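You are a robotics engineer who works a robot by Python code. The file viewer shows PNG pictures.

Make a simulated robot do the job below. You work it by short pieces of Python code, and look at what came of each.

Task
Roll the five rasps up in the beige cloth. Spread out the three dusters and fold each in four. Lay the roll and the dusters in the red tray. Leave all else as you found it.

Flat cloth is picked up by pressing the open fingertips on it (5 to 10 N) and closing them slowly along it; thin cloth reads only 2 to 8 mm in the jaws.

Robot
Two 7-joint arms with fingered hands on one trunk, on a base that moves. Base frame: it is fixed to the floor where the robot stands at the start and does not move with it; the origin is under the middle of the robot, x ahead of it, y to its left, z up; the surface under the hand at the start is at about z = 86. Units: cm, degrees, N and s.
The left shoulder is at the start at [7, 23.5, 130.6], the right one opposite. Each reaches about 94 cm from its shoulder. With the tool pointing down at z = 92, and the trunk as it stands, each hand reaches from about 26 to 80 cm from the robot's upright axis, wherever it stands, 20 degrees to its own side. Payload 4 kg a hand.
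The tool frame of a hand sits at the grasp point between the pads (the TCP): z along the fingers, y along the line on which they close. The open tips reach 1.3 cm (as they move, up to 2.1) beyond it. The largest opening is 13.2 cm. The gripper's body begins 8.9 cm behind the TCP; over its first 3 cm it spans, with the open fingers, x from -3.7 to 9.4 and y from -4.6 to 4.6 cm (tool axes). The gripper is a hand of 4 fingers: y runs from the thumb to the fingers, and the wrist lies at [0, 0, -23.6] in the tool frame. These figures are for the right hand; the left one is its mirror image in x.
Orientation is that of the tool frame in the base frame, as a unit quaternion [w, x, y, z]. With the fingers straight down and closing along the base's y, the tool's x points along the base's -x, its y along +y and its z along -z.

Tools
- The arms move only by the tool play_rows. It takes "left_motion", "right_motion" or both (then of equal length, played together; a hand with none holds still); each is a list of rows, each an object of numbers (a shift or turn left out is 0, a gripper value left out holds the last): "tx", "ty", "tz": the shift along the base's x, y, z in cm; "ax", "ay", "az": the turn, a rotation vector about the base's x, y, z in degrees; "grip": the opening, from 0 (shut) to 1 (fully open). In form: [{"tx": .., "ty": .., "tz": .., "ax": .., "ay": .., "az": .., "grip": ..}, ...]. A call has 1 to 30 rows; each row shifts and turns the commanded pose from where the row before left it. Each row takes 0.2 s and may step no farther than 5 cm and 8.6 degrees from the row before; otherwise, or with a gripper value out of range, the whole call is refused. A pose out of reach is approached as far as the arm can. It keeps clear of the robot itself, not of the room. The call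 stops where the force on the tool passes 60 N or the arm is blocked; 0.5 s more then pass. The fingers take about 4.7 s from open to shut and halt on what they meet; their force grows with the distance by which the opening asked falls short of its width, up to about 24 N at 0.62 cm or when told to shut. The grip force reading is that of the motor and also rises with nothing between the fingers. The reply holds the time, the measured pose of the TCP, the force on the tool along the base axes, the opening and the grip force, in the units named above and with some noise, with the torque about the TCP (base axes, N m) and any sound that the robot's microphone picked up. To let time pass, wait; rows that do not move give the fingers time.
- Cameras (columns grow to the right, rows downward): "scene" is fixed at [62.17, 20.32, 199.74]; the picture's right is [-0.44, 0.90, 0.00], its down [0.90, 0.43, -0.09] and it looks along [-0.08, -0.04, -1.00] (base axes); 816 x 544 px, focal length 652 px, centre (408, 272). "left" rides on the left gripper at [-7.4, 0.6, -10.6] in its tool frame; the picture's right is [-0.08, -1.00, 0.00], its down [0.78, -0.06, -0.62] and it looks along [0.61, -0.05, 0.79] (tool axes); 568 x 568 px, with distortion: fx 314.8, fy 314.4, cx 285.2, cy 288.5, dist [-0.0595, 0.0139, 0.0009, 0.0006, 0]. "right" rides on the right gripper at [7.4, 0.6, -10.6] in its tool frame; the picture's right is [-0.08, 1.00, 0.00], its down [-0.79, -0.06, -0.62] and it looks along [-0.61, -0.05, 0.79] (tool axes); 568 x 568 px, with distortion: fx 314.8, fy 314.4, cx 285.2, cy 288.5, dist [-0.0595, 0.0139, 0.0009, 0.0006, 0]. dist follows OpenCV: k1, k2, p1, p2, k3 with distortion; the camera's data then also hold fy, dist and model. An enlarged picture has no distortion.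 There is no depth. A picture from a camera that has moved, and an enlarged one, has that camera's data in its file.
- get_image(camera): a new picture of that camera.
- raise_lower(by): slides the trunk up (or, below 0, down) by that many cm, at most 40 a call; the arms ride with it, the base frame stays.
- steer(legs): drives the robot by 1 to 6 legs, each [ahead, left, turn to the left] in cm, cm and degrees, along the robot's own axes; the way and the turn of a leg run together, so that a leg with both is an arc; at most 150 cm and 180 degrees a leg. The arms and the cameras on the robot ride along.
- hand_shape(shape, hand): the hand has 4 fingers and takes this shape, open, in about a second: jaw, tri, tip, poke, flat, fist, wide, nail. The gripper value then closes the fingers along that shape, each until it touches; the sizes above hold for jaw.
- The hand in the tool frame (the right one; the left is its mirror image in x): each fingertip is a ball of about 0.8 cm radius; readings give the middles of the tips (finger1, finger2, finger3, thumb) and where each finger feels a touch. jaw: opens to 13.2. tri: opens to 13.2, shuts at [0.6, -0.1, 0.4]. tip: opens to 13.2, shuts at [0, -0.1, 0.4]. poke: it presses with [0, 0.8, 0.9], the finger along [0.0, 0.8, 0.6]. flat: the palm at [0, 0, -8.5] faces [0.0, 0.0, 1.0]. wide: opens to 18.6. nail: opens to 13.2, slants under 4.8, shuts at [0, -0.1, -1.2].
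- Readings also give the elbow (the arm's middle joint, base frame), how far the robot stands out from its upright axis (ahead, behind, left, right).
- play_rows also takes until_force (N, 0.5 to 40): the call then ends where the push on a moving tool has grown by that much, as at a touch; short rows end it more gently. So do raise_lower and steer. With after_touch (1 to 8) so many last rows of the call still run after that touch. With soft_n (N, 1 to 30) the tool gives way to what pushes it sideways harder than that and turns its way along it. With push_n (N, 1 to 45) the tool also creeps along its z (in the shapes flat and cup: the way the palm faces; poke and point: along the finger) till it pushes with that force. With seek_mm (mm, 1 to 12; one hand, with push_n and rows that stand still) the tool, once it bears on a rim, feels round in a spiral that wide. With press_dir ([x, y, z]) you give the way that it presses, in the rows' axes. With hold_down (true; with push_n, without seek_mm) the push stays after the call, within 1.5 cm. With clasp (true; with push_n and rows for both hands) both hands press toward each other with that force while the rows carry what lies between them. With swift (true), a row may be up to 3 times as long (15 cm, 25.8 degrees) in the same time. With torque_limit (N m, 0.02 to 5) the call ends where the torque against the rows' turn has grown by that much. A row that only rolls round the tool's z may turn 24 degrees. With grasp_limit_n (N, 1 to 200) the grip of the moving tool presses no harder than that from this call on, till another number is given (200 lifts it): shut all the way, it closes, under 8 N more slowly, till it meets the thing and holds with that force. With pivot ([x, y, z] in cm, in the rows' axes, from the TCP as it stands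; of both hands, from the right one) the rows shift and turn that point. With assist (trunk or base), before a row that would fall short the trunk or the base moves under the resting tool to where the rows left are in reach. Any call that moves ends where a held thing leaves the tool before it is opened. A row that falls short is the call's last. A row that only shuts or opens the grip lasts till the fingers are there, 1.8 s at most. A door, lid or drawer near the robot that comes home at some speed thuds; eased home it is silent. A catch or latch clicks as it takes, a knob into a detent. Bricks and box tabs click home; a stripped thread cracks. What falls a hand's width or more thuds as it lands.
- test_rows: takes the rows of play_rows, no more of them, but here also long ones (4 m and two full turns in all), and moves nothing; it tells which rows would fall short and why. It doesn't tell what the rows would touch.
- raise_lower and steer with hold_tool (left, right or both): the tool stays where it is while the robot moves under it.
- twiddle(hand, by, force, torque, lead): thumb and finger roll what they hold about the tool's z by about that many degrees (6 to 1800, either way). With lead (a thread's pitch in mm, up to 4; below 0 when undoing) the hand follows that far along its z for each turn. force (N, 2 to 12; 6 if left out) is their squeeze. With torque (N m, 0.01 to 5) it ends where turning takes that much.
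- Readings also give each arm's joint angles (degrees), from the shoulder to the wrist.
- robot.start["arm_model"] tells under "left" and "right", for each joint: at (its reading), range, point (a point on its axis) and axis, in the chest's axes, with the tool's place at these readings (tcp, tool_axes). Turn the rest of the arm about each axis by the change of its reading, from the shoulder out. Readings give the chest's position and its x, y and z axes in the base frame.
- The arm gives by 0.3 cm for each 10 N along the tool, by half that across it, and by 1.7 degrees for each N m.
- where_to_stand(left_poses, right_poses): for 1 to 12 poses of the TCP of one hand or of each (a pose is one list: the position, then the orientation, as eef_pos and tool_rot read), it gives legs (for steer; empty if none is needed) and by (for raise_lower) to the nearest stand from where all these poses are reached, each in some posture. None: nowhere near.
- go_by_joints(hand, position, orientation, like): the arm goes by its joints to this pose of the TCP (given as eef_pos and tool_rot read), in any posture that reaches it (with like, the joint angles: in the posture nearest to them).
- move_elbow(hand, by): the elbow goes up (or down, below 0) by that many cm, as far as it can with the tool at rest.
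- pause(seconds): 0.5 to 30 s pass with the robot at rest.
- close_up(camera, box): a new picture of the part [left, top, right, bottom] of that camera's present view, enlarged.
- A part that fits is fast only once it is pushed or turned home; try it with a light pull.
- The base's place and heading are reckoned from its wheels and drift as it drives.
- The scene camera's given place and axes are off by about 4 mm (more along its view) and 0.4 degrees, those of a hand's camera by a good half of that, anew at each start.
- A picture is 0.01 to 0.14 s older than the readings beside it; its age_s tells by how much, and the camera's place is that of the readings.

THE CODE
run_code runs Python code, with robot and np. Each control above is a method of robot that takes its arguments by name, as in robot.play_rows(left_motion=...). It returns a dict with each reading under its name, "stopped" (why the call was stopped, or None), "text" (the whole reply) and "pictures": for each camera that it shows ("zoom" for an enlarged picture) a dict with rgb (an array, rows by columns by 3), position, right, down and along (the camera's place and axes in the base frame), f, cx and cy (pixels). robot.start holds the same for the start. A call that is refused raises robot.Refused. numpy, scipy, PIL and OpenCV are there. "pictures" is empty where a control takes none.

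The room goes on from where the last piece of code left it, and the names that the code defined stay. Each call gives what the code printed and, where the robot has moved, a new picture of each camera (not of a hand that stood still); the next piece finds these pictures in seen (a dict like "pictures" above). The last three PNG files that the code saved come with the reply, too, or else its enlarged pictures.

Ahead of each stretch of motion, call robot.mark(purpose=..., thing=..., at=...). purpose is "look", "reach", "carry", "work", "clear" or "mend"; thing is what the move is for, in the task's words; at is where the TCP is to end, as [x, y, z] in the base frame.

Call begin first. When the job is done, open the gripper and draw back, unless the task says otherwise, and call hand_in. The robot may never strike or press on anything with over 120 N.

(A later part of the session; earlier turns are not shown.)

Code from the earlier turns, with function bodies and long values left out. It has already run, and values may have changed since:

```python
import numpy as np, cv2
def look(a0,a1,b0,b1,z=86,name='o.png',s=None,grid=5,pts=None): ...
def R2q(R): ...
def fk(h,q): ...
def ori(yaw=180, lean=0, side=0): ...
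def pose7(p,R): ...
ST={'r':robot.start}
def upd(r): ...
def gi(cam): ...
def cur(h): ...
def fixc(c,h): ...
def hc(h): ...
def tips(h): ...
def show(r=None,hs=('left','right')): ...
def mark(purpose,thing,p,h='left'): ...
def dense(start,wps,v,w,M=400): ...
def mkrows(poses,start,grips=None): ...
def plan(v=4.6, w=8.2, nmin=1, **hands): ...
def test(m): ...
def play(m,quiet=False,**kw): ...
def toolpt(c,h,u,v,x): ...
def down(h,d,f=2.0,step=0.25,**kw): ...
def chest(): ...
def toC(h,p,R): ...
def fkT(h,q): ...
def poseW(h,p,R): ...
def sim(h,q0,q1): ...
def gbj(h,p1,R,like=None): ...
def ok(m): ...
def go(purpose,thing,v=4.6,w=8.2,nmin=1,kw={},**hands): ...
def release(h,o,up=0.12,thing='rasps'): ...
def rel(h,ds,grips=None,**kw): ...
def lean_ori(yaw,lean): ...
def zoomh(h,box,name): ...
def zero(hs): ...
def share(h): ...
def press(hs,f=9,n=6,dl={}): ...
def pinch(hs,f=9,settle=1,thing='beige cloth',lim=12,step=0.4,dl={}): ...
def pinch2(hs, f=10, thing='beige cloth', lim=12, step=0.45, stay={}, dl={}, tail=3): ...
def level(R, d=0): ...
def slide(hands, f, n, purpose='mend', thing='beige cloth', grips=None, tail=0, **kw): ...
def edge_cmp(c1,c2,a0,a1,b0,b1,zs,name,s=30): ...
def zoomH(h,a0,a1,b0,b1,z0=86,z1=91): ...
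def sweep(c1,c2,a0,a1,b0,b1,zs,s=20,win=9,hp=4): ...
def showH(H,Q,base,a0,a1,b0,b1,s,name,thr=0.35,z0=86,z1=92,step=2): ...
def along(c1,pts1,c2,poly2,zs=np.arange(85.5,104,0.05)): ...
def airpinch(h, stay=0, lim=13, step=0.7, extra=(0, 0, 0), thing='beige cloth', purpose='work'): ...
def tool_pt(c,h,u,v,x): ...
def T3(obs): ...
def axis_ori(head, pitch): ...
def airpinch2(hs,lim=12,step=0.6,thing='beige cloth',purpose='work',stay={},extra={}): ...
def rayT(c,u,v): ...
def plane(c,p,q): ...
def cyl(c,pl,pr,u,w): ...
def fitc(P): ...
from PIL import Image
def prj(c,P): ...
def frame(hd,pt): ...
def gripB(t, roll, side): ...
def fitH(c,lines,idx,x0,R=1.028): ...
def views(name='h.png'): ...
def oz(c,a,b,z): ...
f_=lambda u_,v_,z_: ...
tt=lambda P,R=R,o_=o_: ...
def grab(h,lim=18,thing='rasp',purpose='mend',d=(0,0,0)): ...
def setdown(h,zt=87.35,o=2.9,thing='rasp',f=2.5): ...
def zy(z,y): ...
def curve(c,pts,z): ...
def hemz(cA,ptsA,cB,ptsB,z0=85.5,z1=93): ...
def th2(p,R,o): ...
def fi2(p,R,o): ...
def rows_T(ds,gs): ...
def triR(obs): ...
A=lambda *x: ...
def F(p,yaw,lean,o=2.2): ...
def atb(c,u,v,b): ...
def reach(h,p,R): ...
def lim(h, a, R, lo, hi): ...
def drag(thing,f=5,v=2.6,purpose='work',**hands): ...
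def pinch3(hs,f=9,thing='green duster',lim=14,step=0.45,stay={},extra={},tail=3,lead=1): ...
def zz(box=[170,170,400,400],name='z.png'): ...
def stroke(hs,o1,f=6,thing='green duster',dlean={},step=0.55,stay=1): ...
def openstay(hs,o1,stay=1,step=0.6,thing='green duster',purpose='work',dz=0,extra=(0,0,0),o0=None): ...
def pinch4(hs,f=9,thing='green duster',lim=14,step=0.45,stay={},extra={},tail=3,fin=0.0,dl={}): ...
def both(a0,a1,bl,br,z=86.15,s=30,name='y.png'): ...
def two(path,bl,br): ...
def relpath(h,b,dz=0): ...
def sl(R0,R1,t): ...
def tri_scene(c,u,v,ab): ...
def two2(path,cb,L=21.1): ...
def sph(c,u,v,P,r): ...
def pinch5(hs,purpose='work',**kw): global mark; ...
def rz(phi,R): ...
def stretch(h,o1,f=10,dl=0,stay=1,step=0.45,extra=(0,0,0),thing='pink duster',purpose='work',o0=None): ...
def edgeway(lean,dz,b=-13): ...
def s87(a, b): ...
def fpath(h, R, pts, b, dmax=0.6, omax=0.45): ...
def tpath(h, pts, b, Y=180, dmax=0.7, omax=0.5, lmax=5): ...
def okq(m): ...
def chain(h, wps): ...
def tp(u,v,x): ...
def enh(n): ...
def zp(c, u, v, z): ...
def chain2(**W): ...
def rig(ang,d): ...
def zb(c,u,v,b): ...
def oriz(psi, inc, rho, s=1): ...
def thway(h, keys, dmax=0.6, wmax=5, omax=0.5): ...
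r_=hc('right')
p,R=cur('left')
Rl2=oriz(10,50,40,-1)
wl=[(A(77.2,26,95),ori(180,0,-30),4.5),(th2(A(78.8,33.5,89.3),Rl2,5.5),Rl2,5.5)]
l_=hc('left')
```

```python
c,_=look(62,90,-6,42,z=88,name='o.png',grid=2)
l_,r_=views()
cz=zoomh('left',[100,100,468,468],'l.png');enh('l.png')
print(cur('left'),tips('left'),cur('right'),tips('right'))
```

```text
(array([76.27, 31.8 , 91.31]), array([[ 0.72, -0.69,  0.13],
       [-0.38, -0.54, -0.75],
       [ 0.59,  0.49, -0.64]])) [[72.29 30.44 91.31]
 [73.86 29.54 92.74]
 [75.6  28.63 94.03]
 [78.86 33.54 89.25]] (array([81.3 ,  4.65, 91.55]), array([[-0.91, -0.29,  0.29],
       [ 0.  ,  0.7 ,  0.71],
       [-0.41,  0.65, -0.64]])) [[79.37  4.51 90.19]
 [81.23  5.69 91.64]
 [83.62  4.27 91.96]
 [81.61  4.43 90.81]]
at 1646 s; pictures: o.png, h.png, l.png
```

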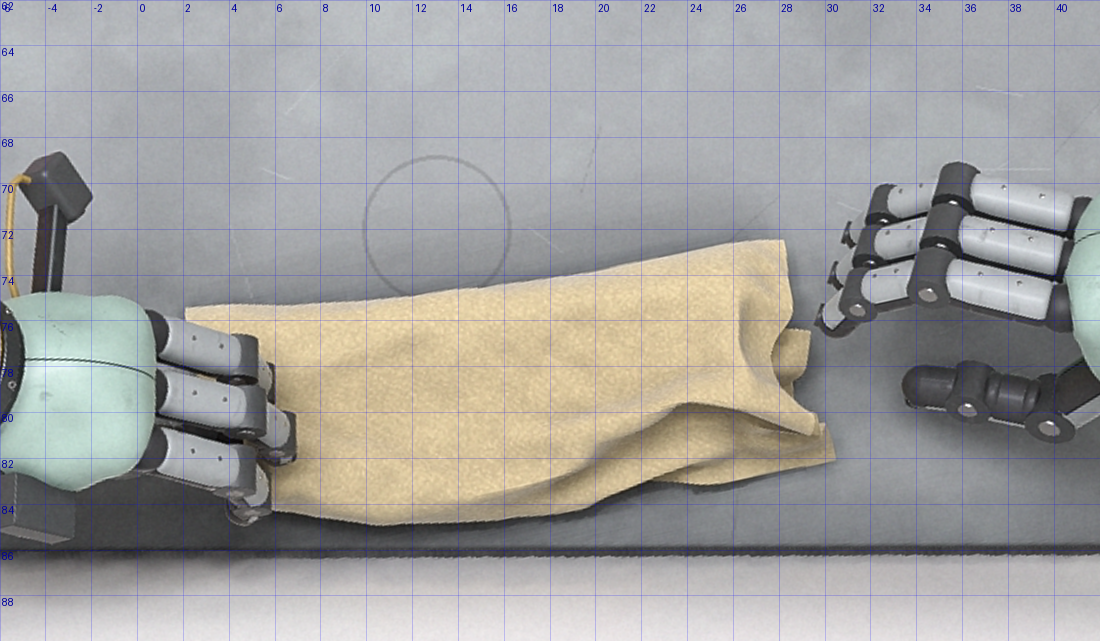

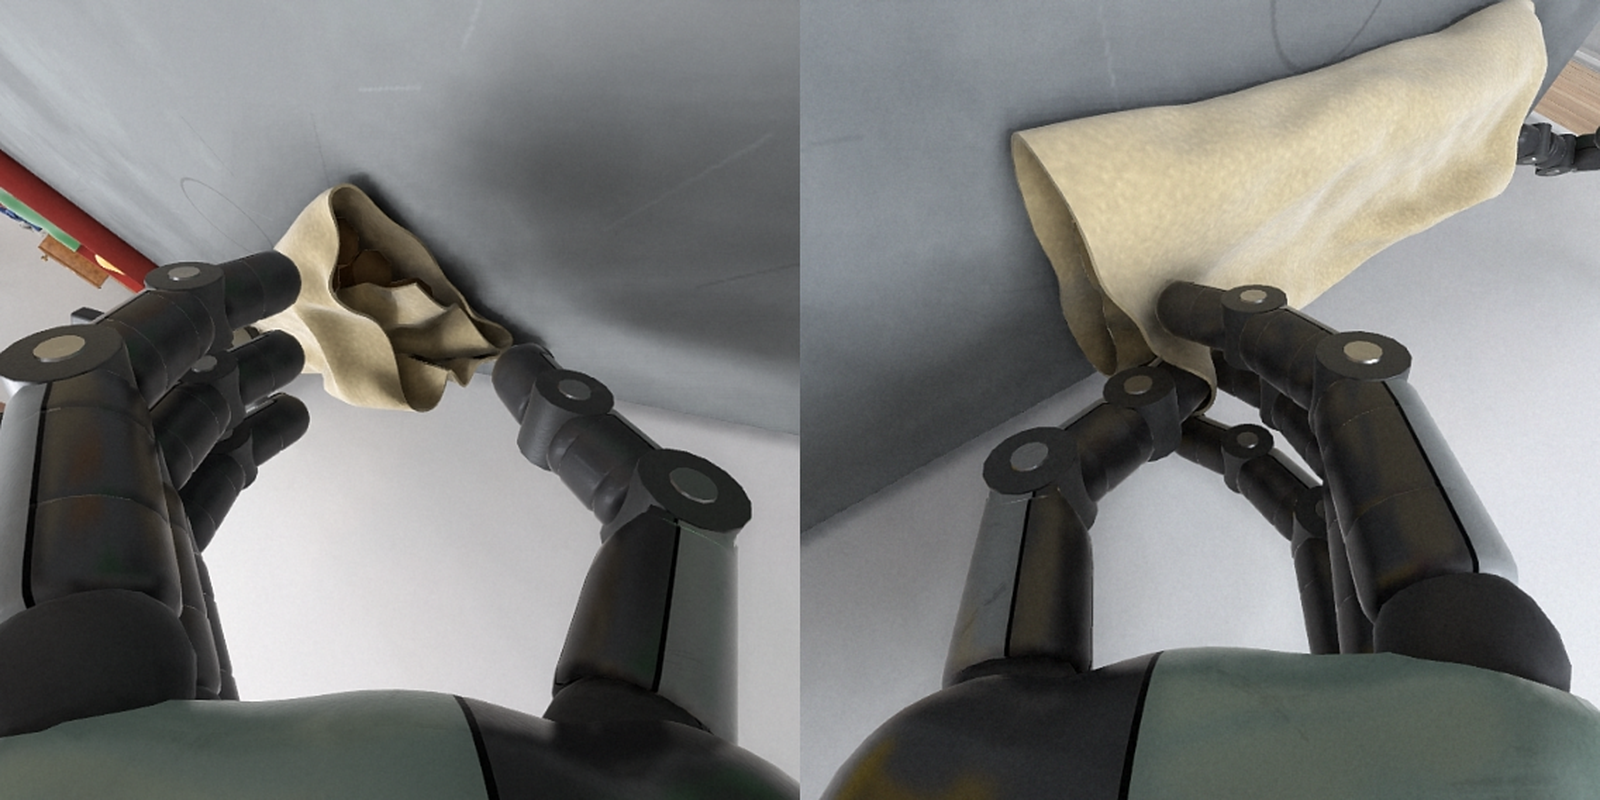

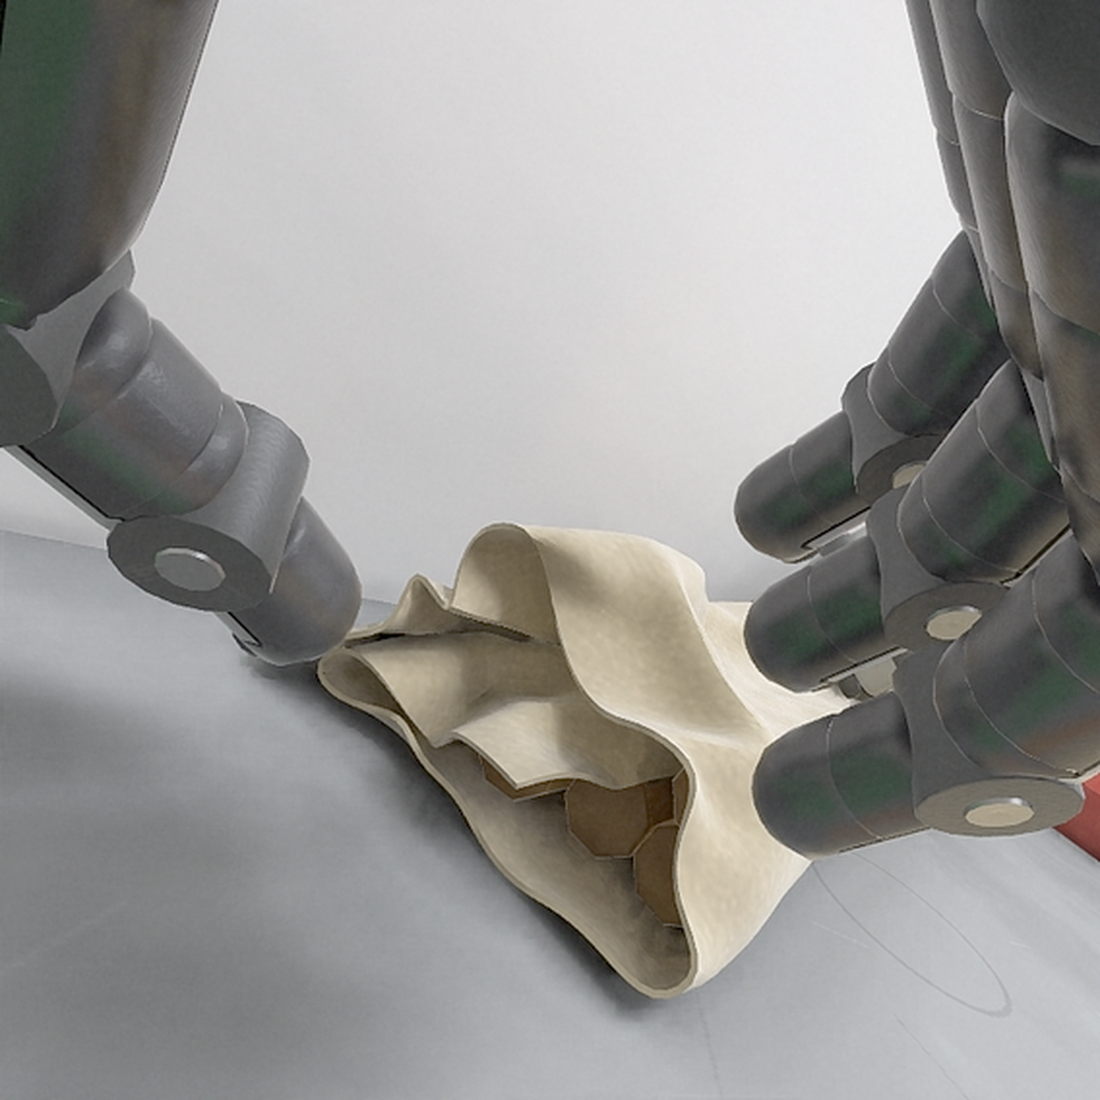

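```python
for nm,(u,v,b) in dict(apex=(500,525,28.85),nearwall_top=(540,550,28.3),nearwall_mid=(555,630,27.6),nearwall_low=(585,705,27.4),valley=(630,728,28.0),shoulder=(690,770,28.3),farwall=(457,590,29.0),inner_top=(500,700,28.6),inner_corner=(520,785,29.2),inner_far=(360,650,29.3),inner_ridge=(470,625,26)).items(): print(nm,zb(cz,u,v,b))
c,_=look(70,87,20,36,z=90,name='o.png',grid=1)
```

```text
apex [79.82 28.85 90.79]
nearwall_top [79.1 28.3 90.8]
nearwall_mid [78.26 27.6  89.61]
nearwall_low [76.9  27.4  88.86]
valley [75.61 28.   89.34]
shoulder [74.19 28.3  89.63]
farwall [79.74 29.   89.29]
inner_top [77.79 28.6  88.19]
inner_corner [76.13 29.2  87.64]
inner_far [80.77 29.3  87.06]
inner_ridge [81.25 26.   87.83]
at 1646 s; pictures: o.png
```

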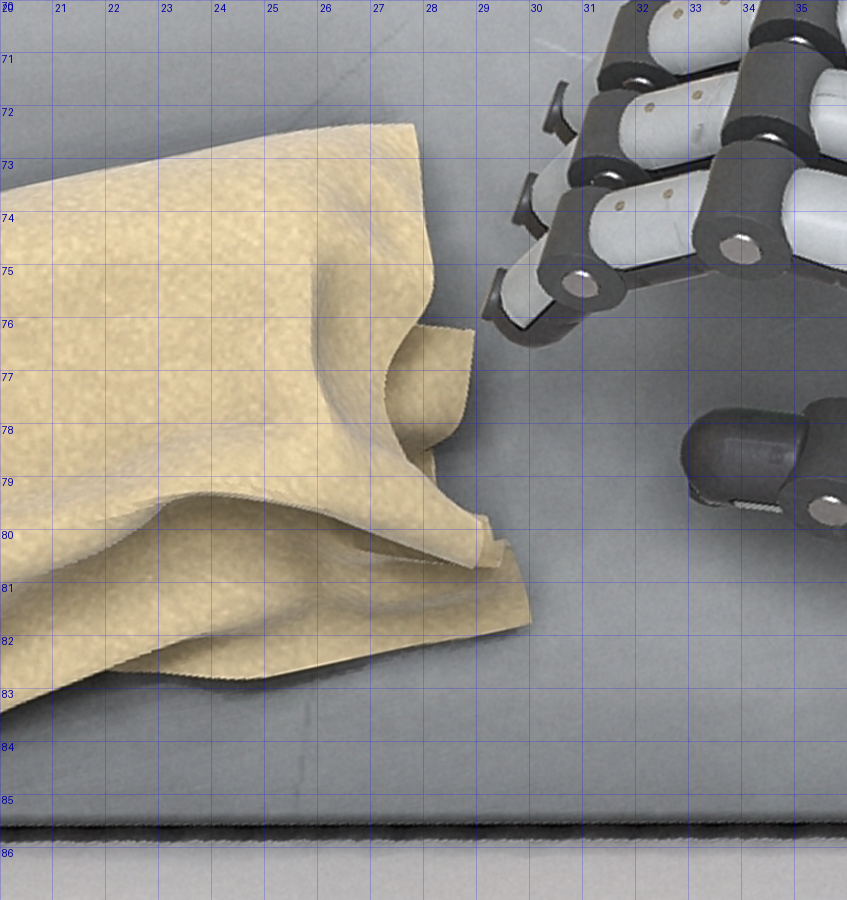

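```python
m,ps=thway('left',[(np.array([78.9,30.0,89.35]),oriz(10,50,47,-1),5.0),(np.array([79.0,27.0,89.45]),oriz(10,50,53,-1),4.6),(np.array([78.9,26.6,90.6]),oriz(12,50,58,-1),4.2)],dmax=0.7)
print(ok(m));mark('reach','beige cloth',ps[-1][0],'left');r=play(m);print(tips('left'))
c,_=look(68,87,16,38,z=90,name='o.png',grid=2)
cz=zoomh('left',[100,100,468,468],'l.png');enh('l.png')
```

```text
True
t 1649.1 stopped None chest [ 13.15  10.98 130.43]
  left T [77.64 24.92 92.88] y [-0.4  -0.65  0.65] z [ 0.16 -0.75 -0.65] F [-0.85 -0.1  -0.2 ] open 4.1 gf 0.1 q [ 69.  46. -83.  75. -46.  27.  11.]
  >> left joints allow a turn about the tool's z of: [220.0, -180.0]
[[74.38 22.97 93.49]
 [76.54 22.7  94.49]
 [78.63 22.36 95.26]
 [78.91 26.6  90.78]]
at 1649 s; pictures: scene, left, o.png, l.png
```

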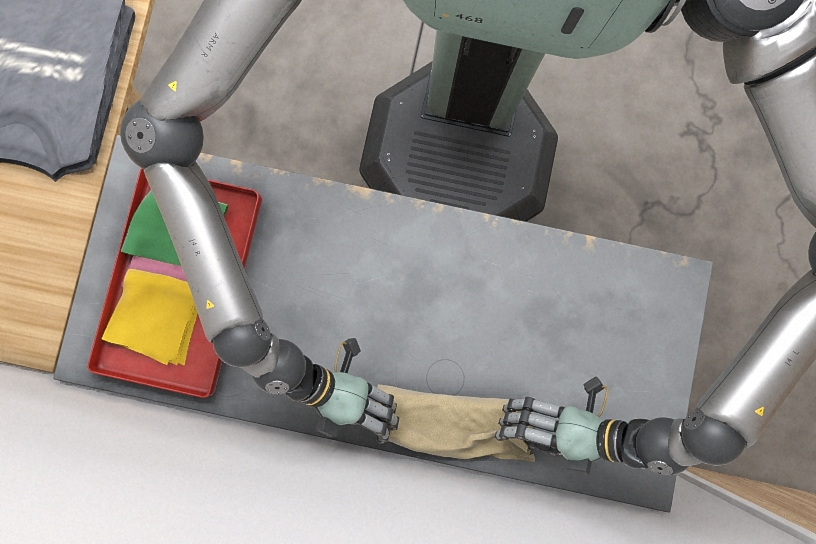

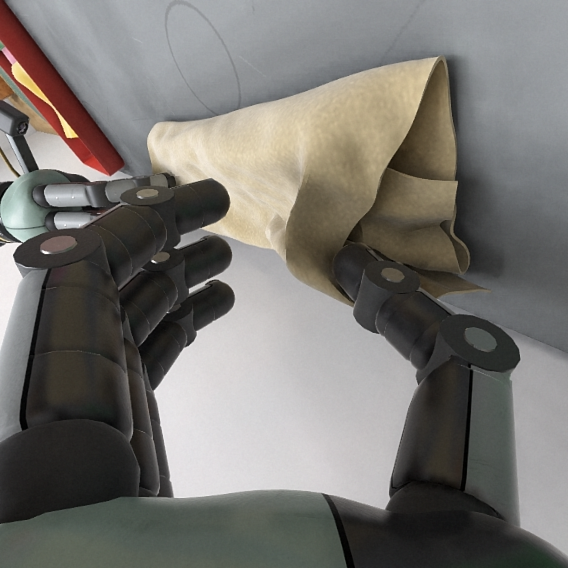

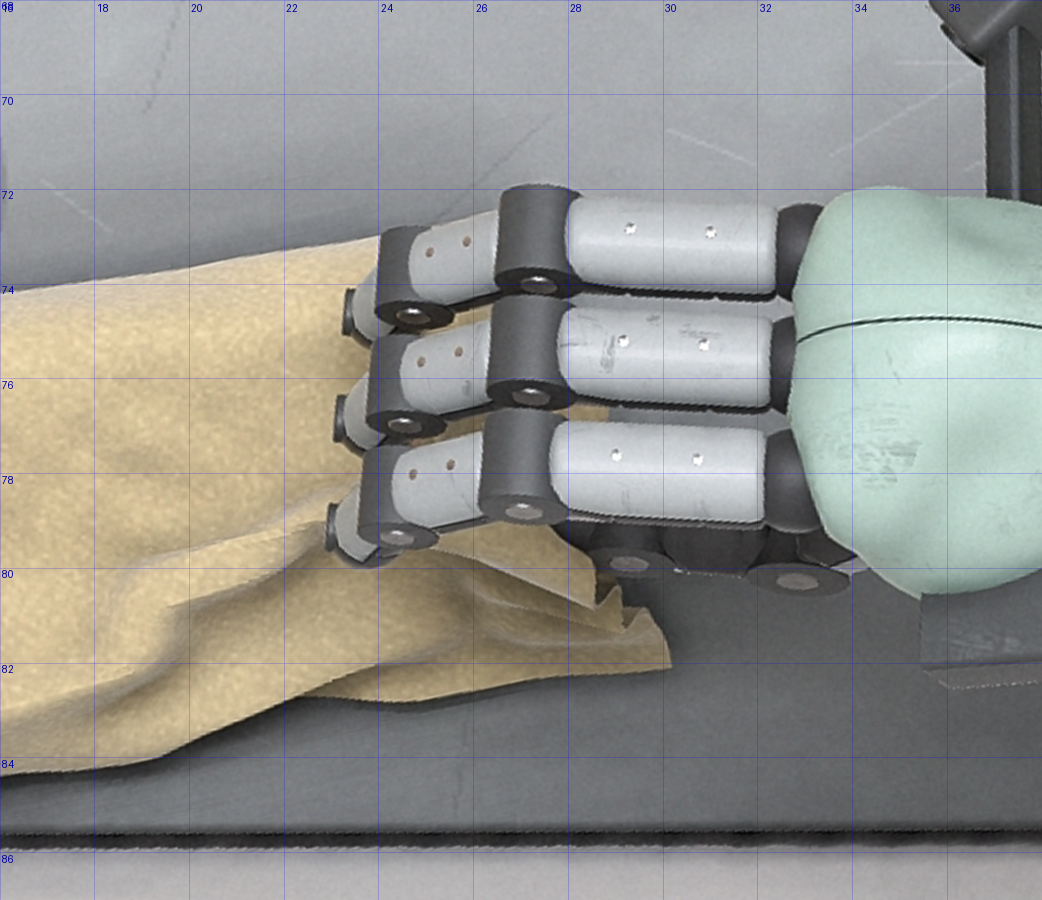

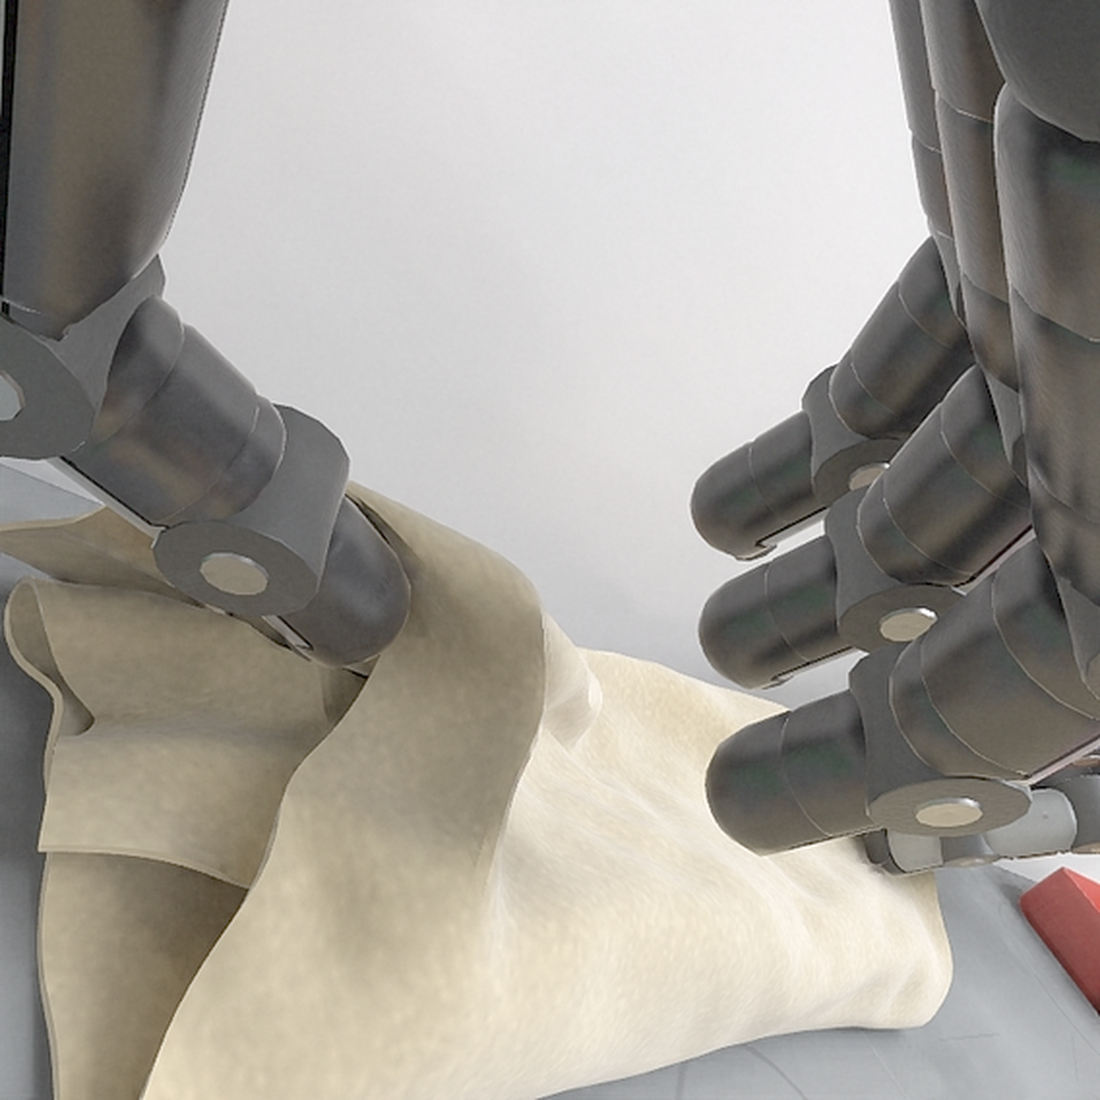

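```python
R1=oriz(12,52,58,-1)
m,ps=thway('left',[(np.array([78.9,26.7,89.25]),R1,4.1),(np.array([78.8,24.6,89.3]),R1,4.1),(np.array([78.8,24.2,90.7]),R1,4.1)],dmax=0.6)
print(ok(m));mark('reach','beige cloth',ps[-1][0],'left');r=play(m);print(tips('left'))
cz=zoomh('left',[100,100,468,468],'l.png');enh('l.png')
```

```text
True
t 1651.6 stopped None chest [ 13.16  10.96 130.43]
  left T [77.44 22.58 92.94] y [-0.41 -0.62  0.67] z [ 0.16 -0.77 -0.61] F [-0.75 -0.13  0.  ] open 4.17 gf 0.2 q [ 67.  45. -82.  76. -44.  27.  12.]
  >> left joints allow a turn about the tool's z of: [220.0, -180.0]
[[74.31 20.78 93.49]
 [76.3  20.43 94.62]
 [78.35 20.08 95.47]
 [78.71 24.13 90.66]]
at 1652 s; pictures: scene, left, l.png
```

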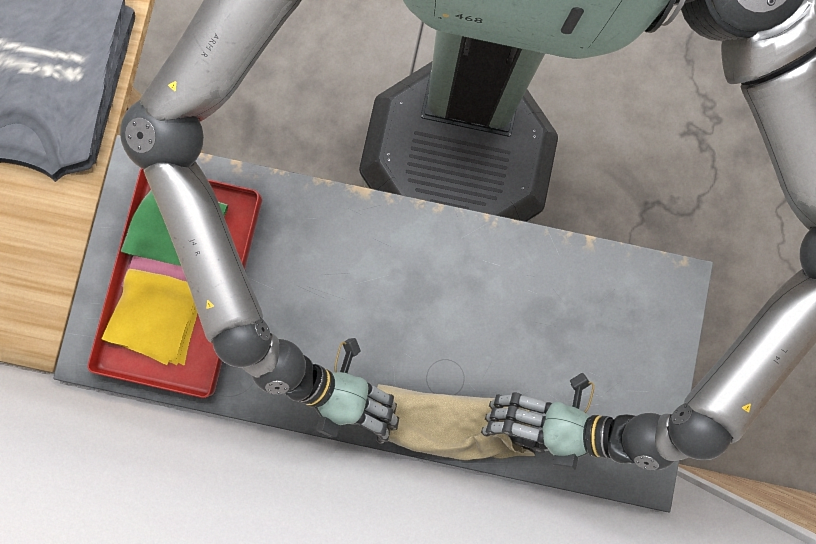

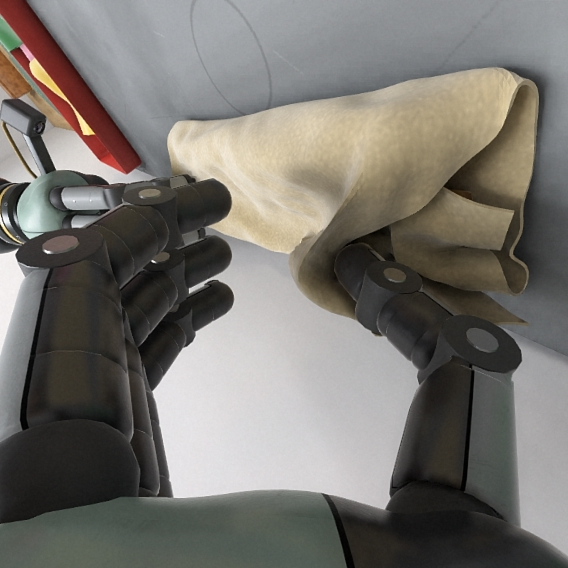

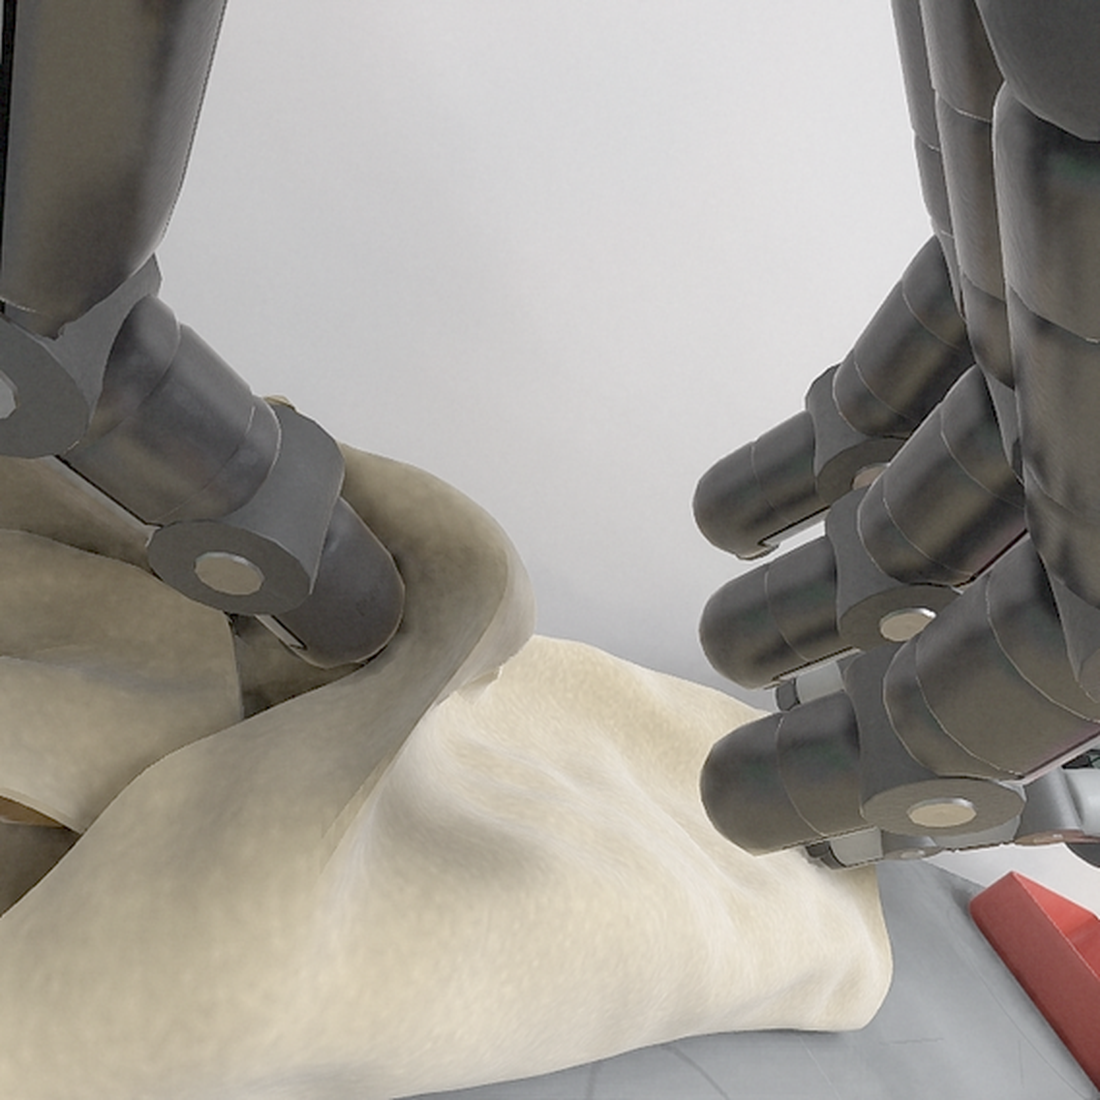

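```python
r=airpinch2(['left'],13,0.5,'beige cloth','reach',stay={'left':1},extra={'left':(0.1,-0.55,-0.4)})
r=upd(robot.play_rows(left_motion=[{'grip':0},{'grip':0}]));show(r,['left']);print(tips('left'))
cz=zoomh('left',[100,100,468,468],'l.png');enh('l.png')
c,_=look(66,88,-2,38,z=90,name='o.png',grid=2)
```

```text
t 1653.9 stopped None chest [ 13.16  10.96 130.43]
  left T [78.3  23.22 91.25] y [-0.41 -0.62  0.67] z [ 0.16 -0.77 -0.61] F [-0.36 -0.22  0.8 ] open 0.0 gf 0.1 q [ 67.  43. -83.  71. -43.  29.   9.]
  >> left_mean force: [-0.45, -0.33, 0.65] | left_touch: [[-2.84, 0.84, 1.54], -, -, -] | right_mean force: [-0.07, -1.0, 0.78] | left joints allow a turn about the tool's z of: [220.0, -190.0]
left [[-2.25, 1.04, 0.61], [-0.07, 0.72, 0.59], [2.32, 0.4, 0.58], [-0.02, -1.08, 0.4]]
t 1654.7 stopped None chest [ 13.12  10.95 130.43]
  left T [78.29 23.19 91.33] y [-0.41 -0.61  0.67] z [ 0.16 -0.78 -0.61] F [-0.26 -0.66  2.7 ] open 0.0 gf 5.5 q [ 67.  43. -83.  71. -43.  29.   9.]
  >> left_mean force: [-0.24, -0.62, 1.65] | left_touch: [[-2.81, 0.58, 1.39], -, -, -] | right_mean force: [-0.1, -1.0, 0.8] | left joints allow a turn about the tool's z of: [220.0, -190.0]
[[76.07 22.64 90.46]
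 [78.1  22.29 91.4 ]
 [80.5  22.67 91.91]
 [78.79 23.45 90.42]]
at 1655 s; pictures: scene, left, l.png, o.png
```

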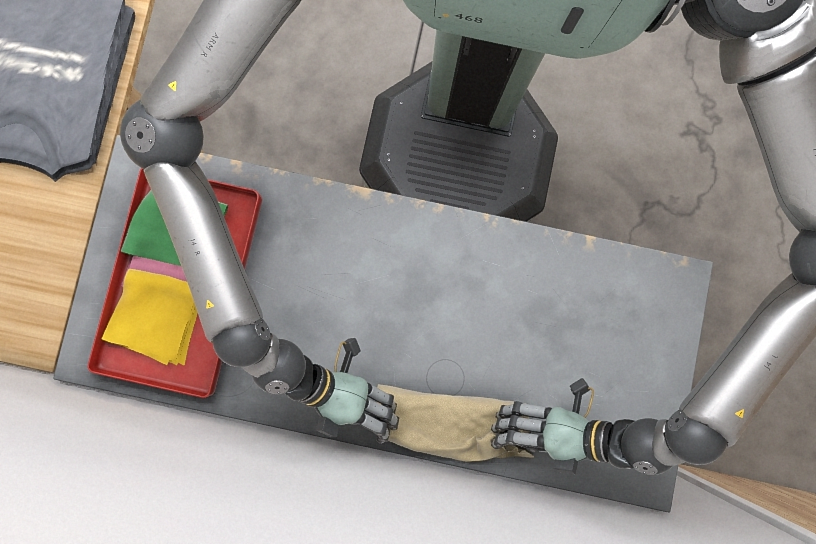

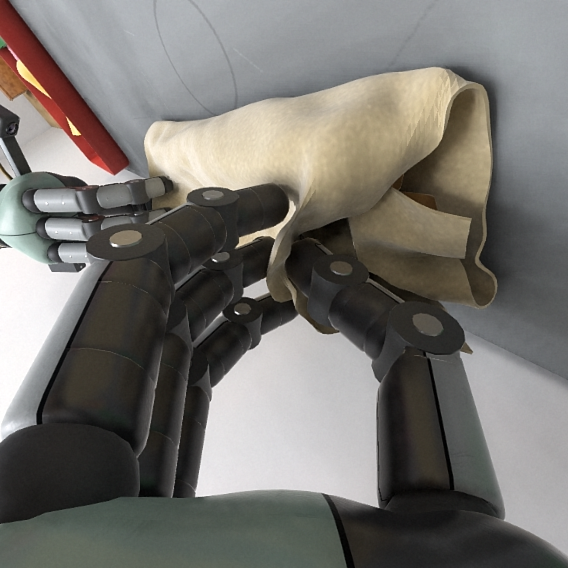

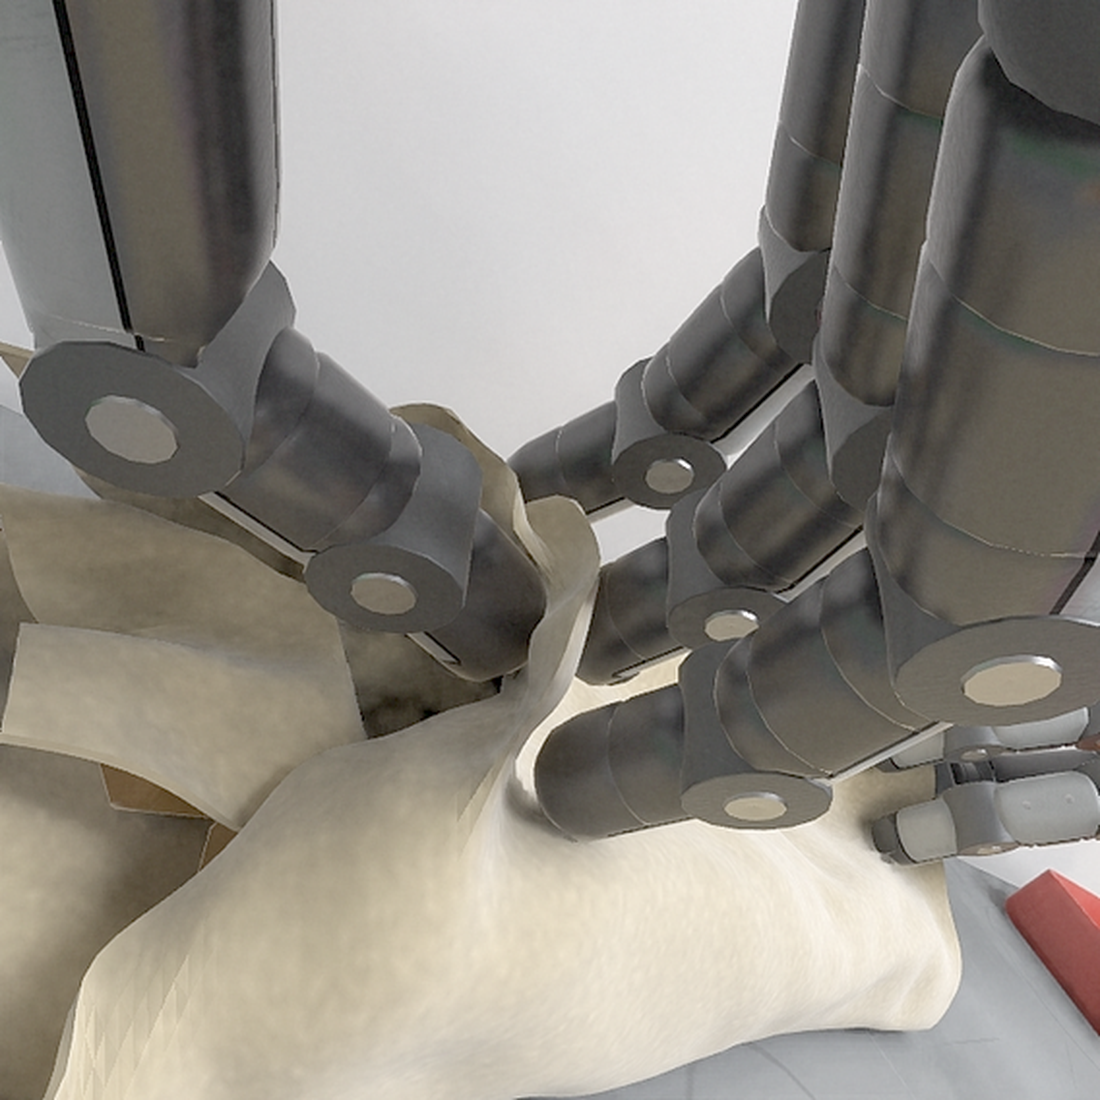

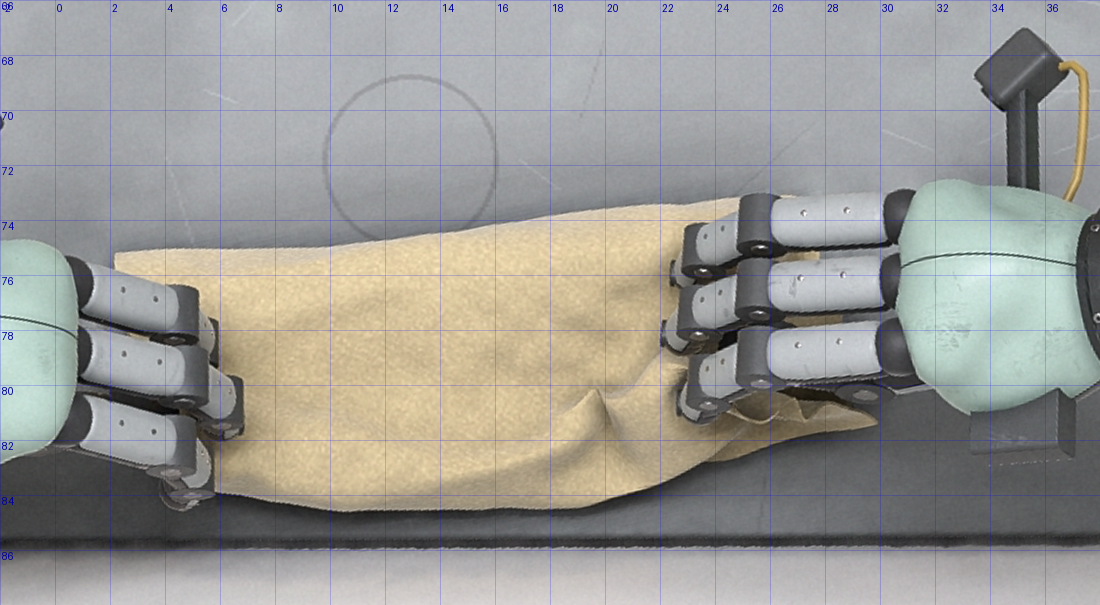

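```python
def arcp(c,r,phi,b): return np.array([c+r*np.cos(np.radians(phi)),b,86.2+r*np.sin(np.radians(phi))])
L=[];Rr=[]
for phi,rl,rr,bl,br,rho,inc,psl,psr in [(62,7.9,8.0,24.2,4.4,55,50,12,20),(85,8.2,8.1,25,4.1,45,48,12,16),(110,8.2,8.1,25.4,4.0,33,46,10,12),(132,8.3,8.2,25.6,4.0,22,44,8,8),(150,8.4,8.3,25.7,4.0,15,42,5,5)]:
    L.append((arcp(73.6,rl,phi,bl),oriz(psl,inc,rho,-1),None));Rr.append((arcp(75.6,rr,phi,br),oriz(psr,inc,rho,1),None))
print([x[0].round(1) for x in L],[x[0].round(1) for x in Rr])
r=go('mend','beige cloth',v=1.2,w=5,left=L,right=Rr)
c,_=look(58,88,-4,36,z=88,name='o.png',grid=2)
l_,r_=views()
```

```text
[array([77.3, 24.2, 93.2]), array([74.3, 25. , 94.4]), array([70.8, 25.4, 93.9]), array([68. , 25.6, 92.4]), array([66.3, 25.7, 90.4])] [array([79.4,  4.4, 93.3]), array([76.3,  4.1, 94.3]), array([72.8,  4. , 93.8]), array([70.1,  4. , 92.3]), array([68.4,  4. , 90.4])]
t 1658.1 stopped None chest [ 13.12  10.97 130.37]
  left T [66.33 25.61 90.28] y [-0.95 -0.28  0.17] z [ 0.06 -0.67 -0.74] F [ 0.4  -2.16 -0.5 ] open 0.0 gf 13.2 q [ 72.  57. -93.  97. -43.  19. -30.]
  right T [68.42  4.03 90.3 ] y [-0.94  0.28  0.17] z [ 0.06  0.67 -0.74] F [0.14 0.58 0.8 ] open 0.0 gf 13.7 q [ 70.  43. -88.  94. -45.  10. -22.]
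  >> left joints allow a turn about the tool's z of: [150.0, -210.0] | right joints allow a turn about the tool's z of: [210.0, -170.0]
at 1658 s; pictures: scene, right, left, o.png, h.png
```

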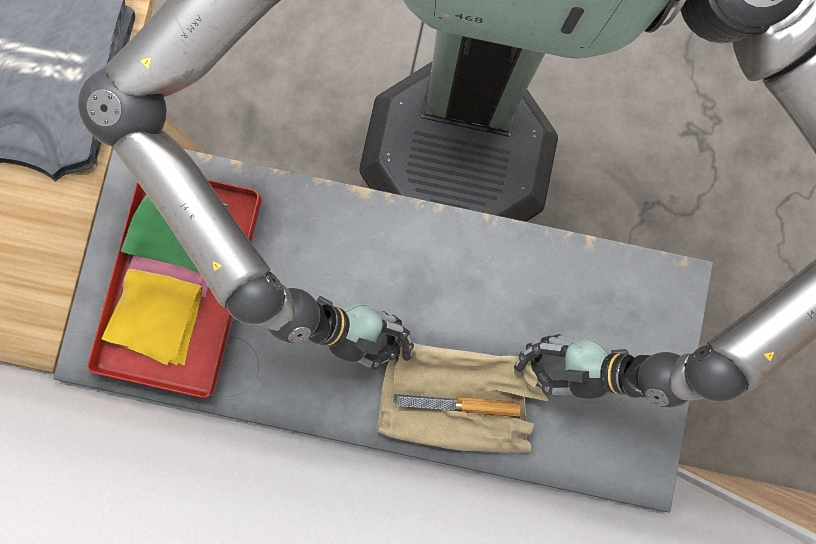

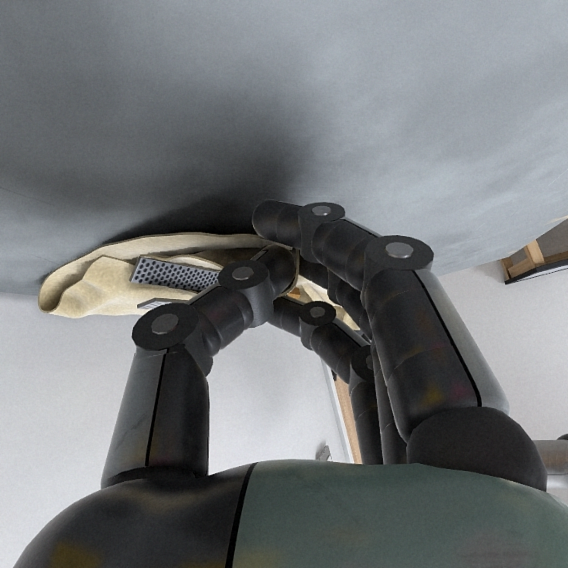

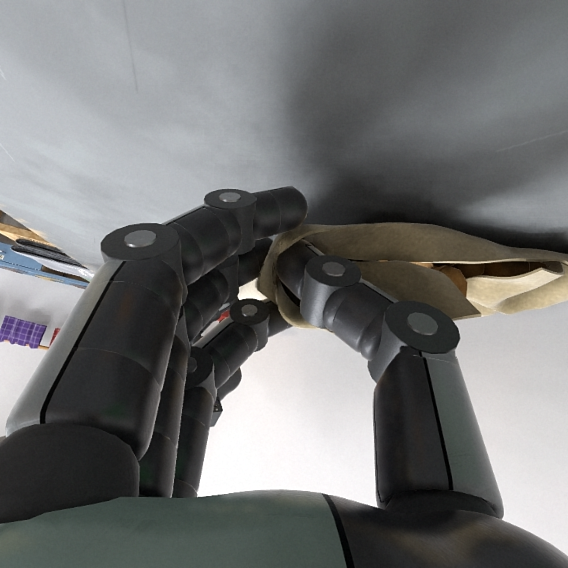

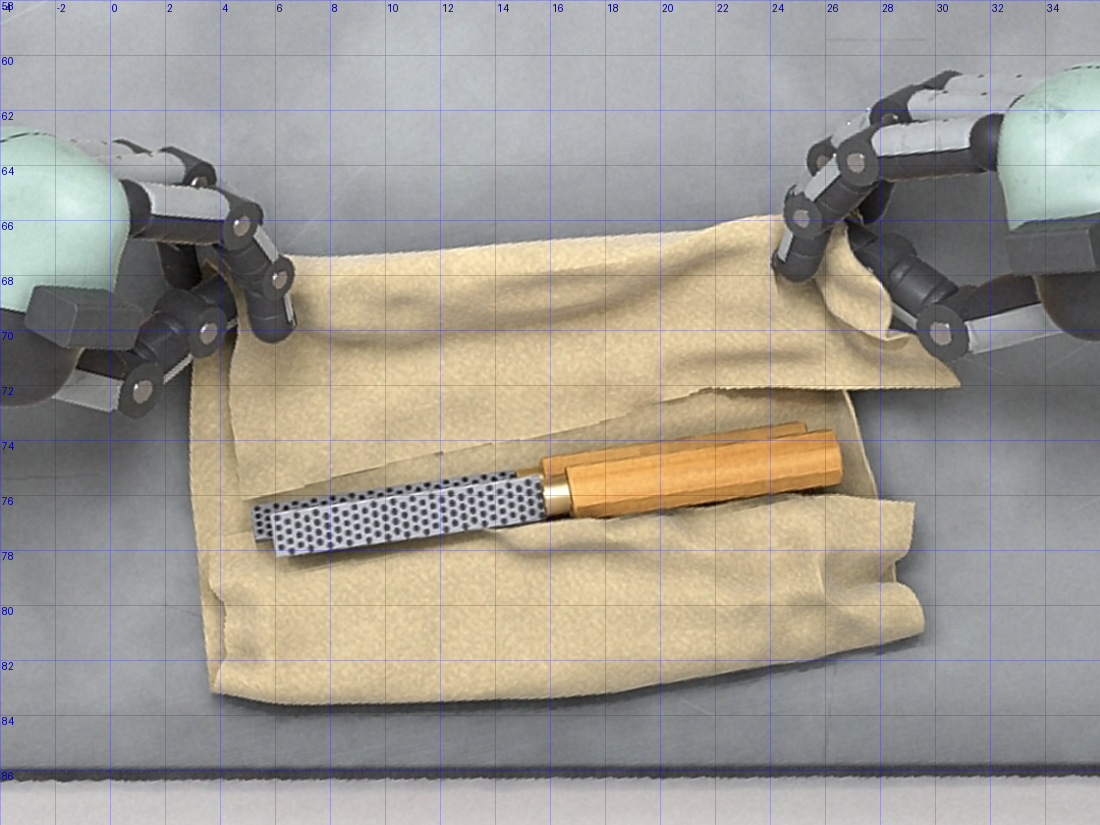

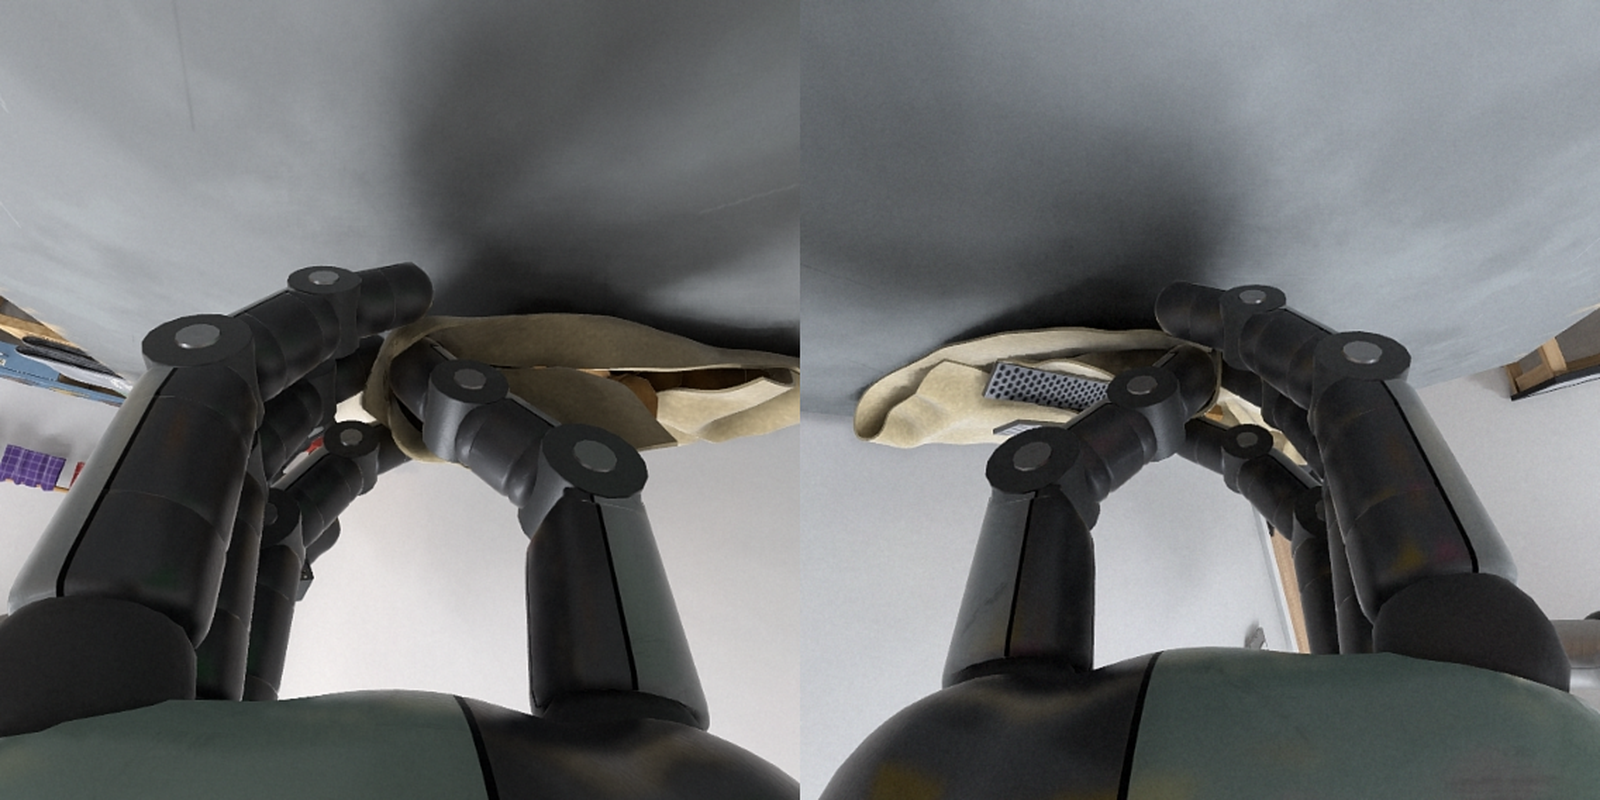

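```python
c,_=look(68,86,14,34,z=88,name='o.png',grid=1)
cl=zoomh('left',[380,170,568,358],'l.png');enh('l.png')
cr=zoomh('right',[20,170,240,390],'r.png');enh('r.png')
```

```text
at 1658 s; pictures: o.png, l.png, r.png
```

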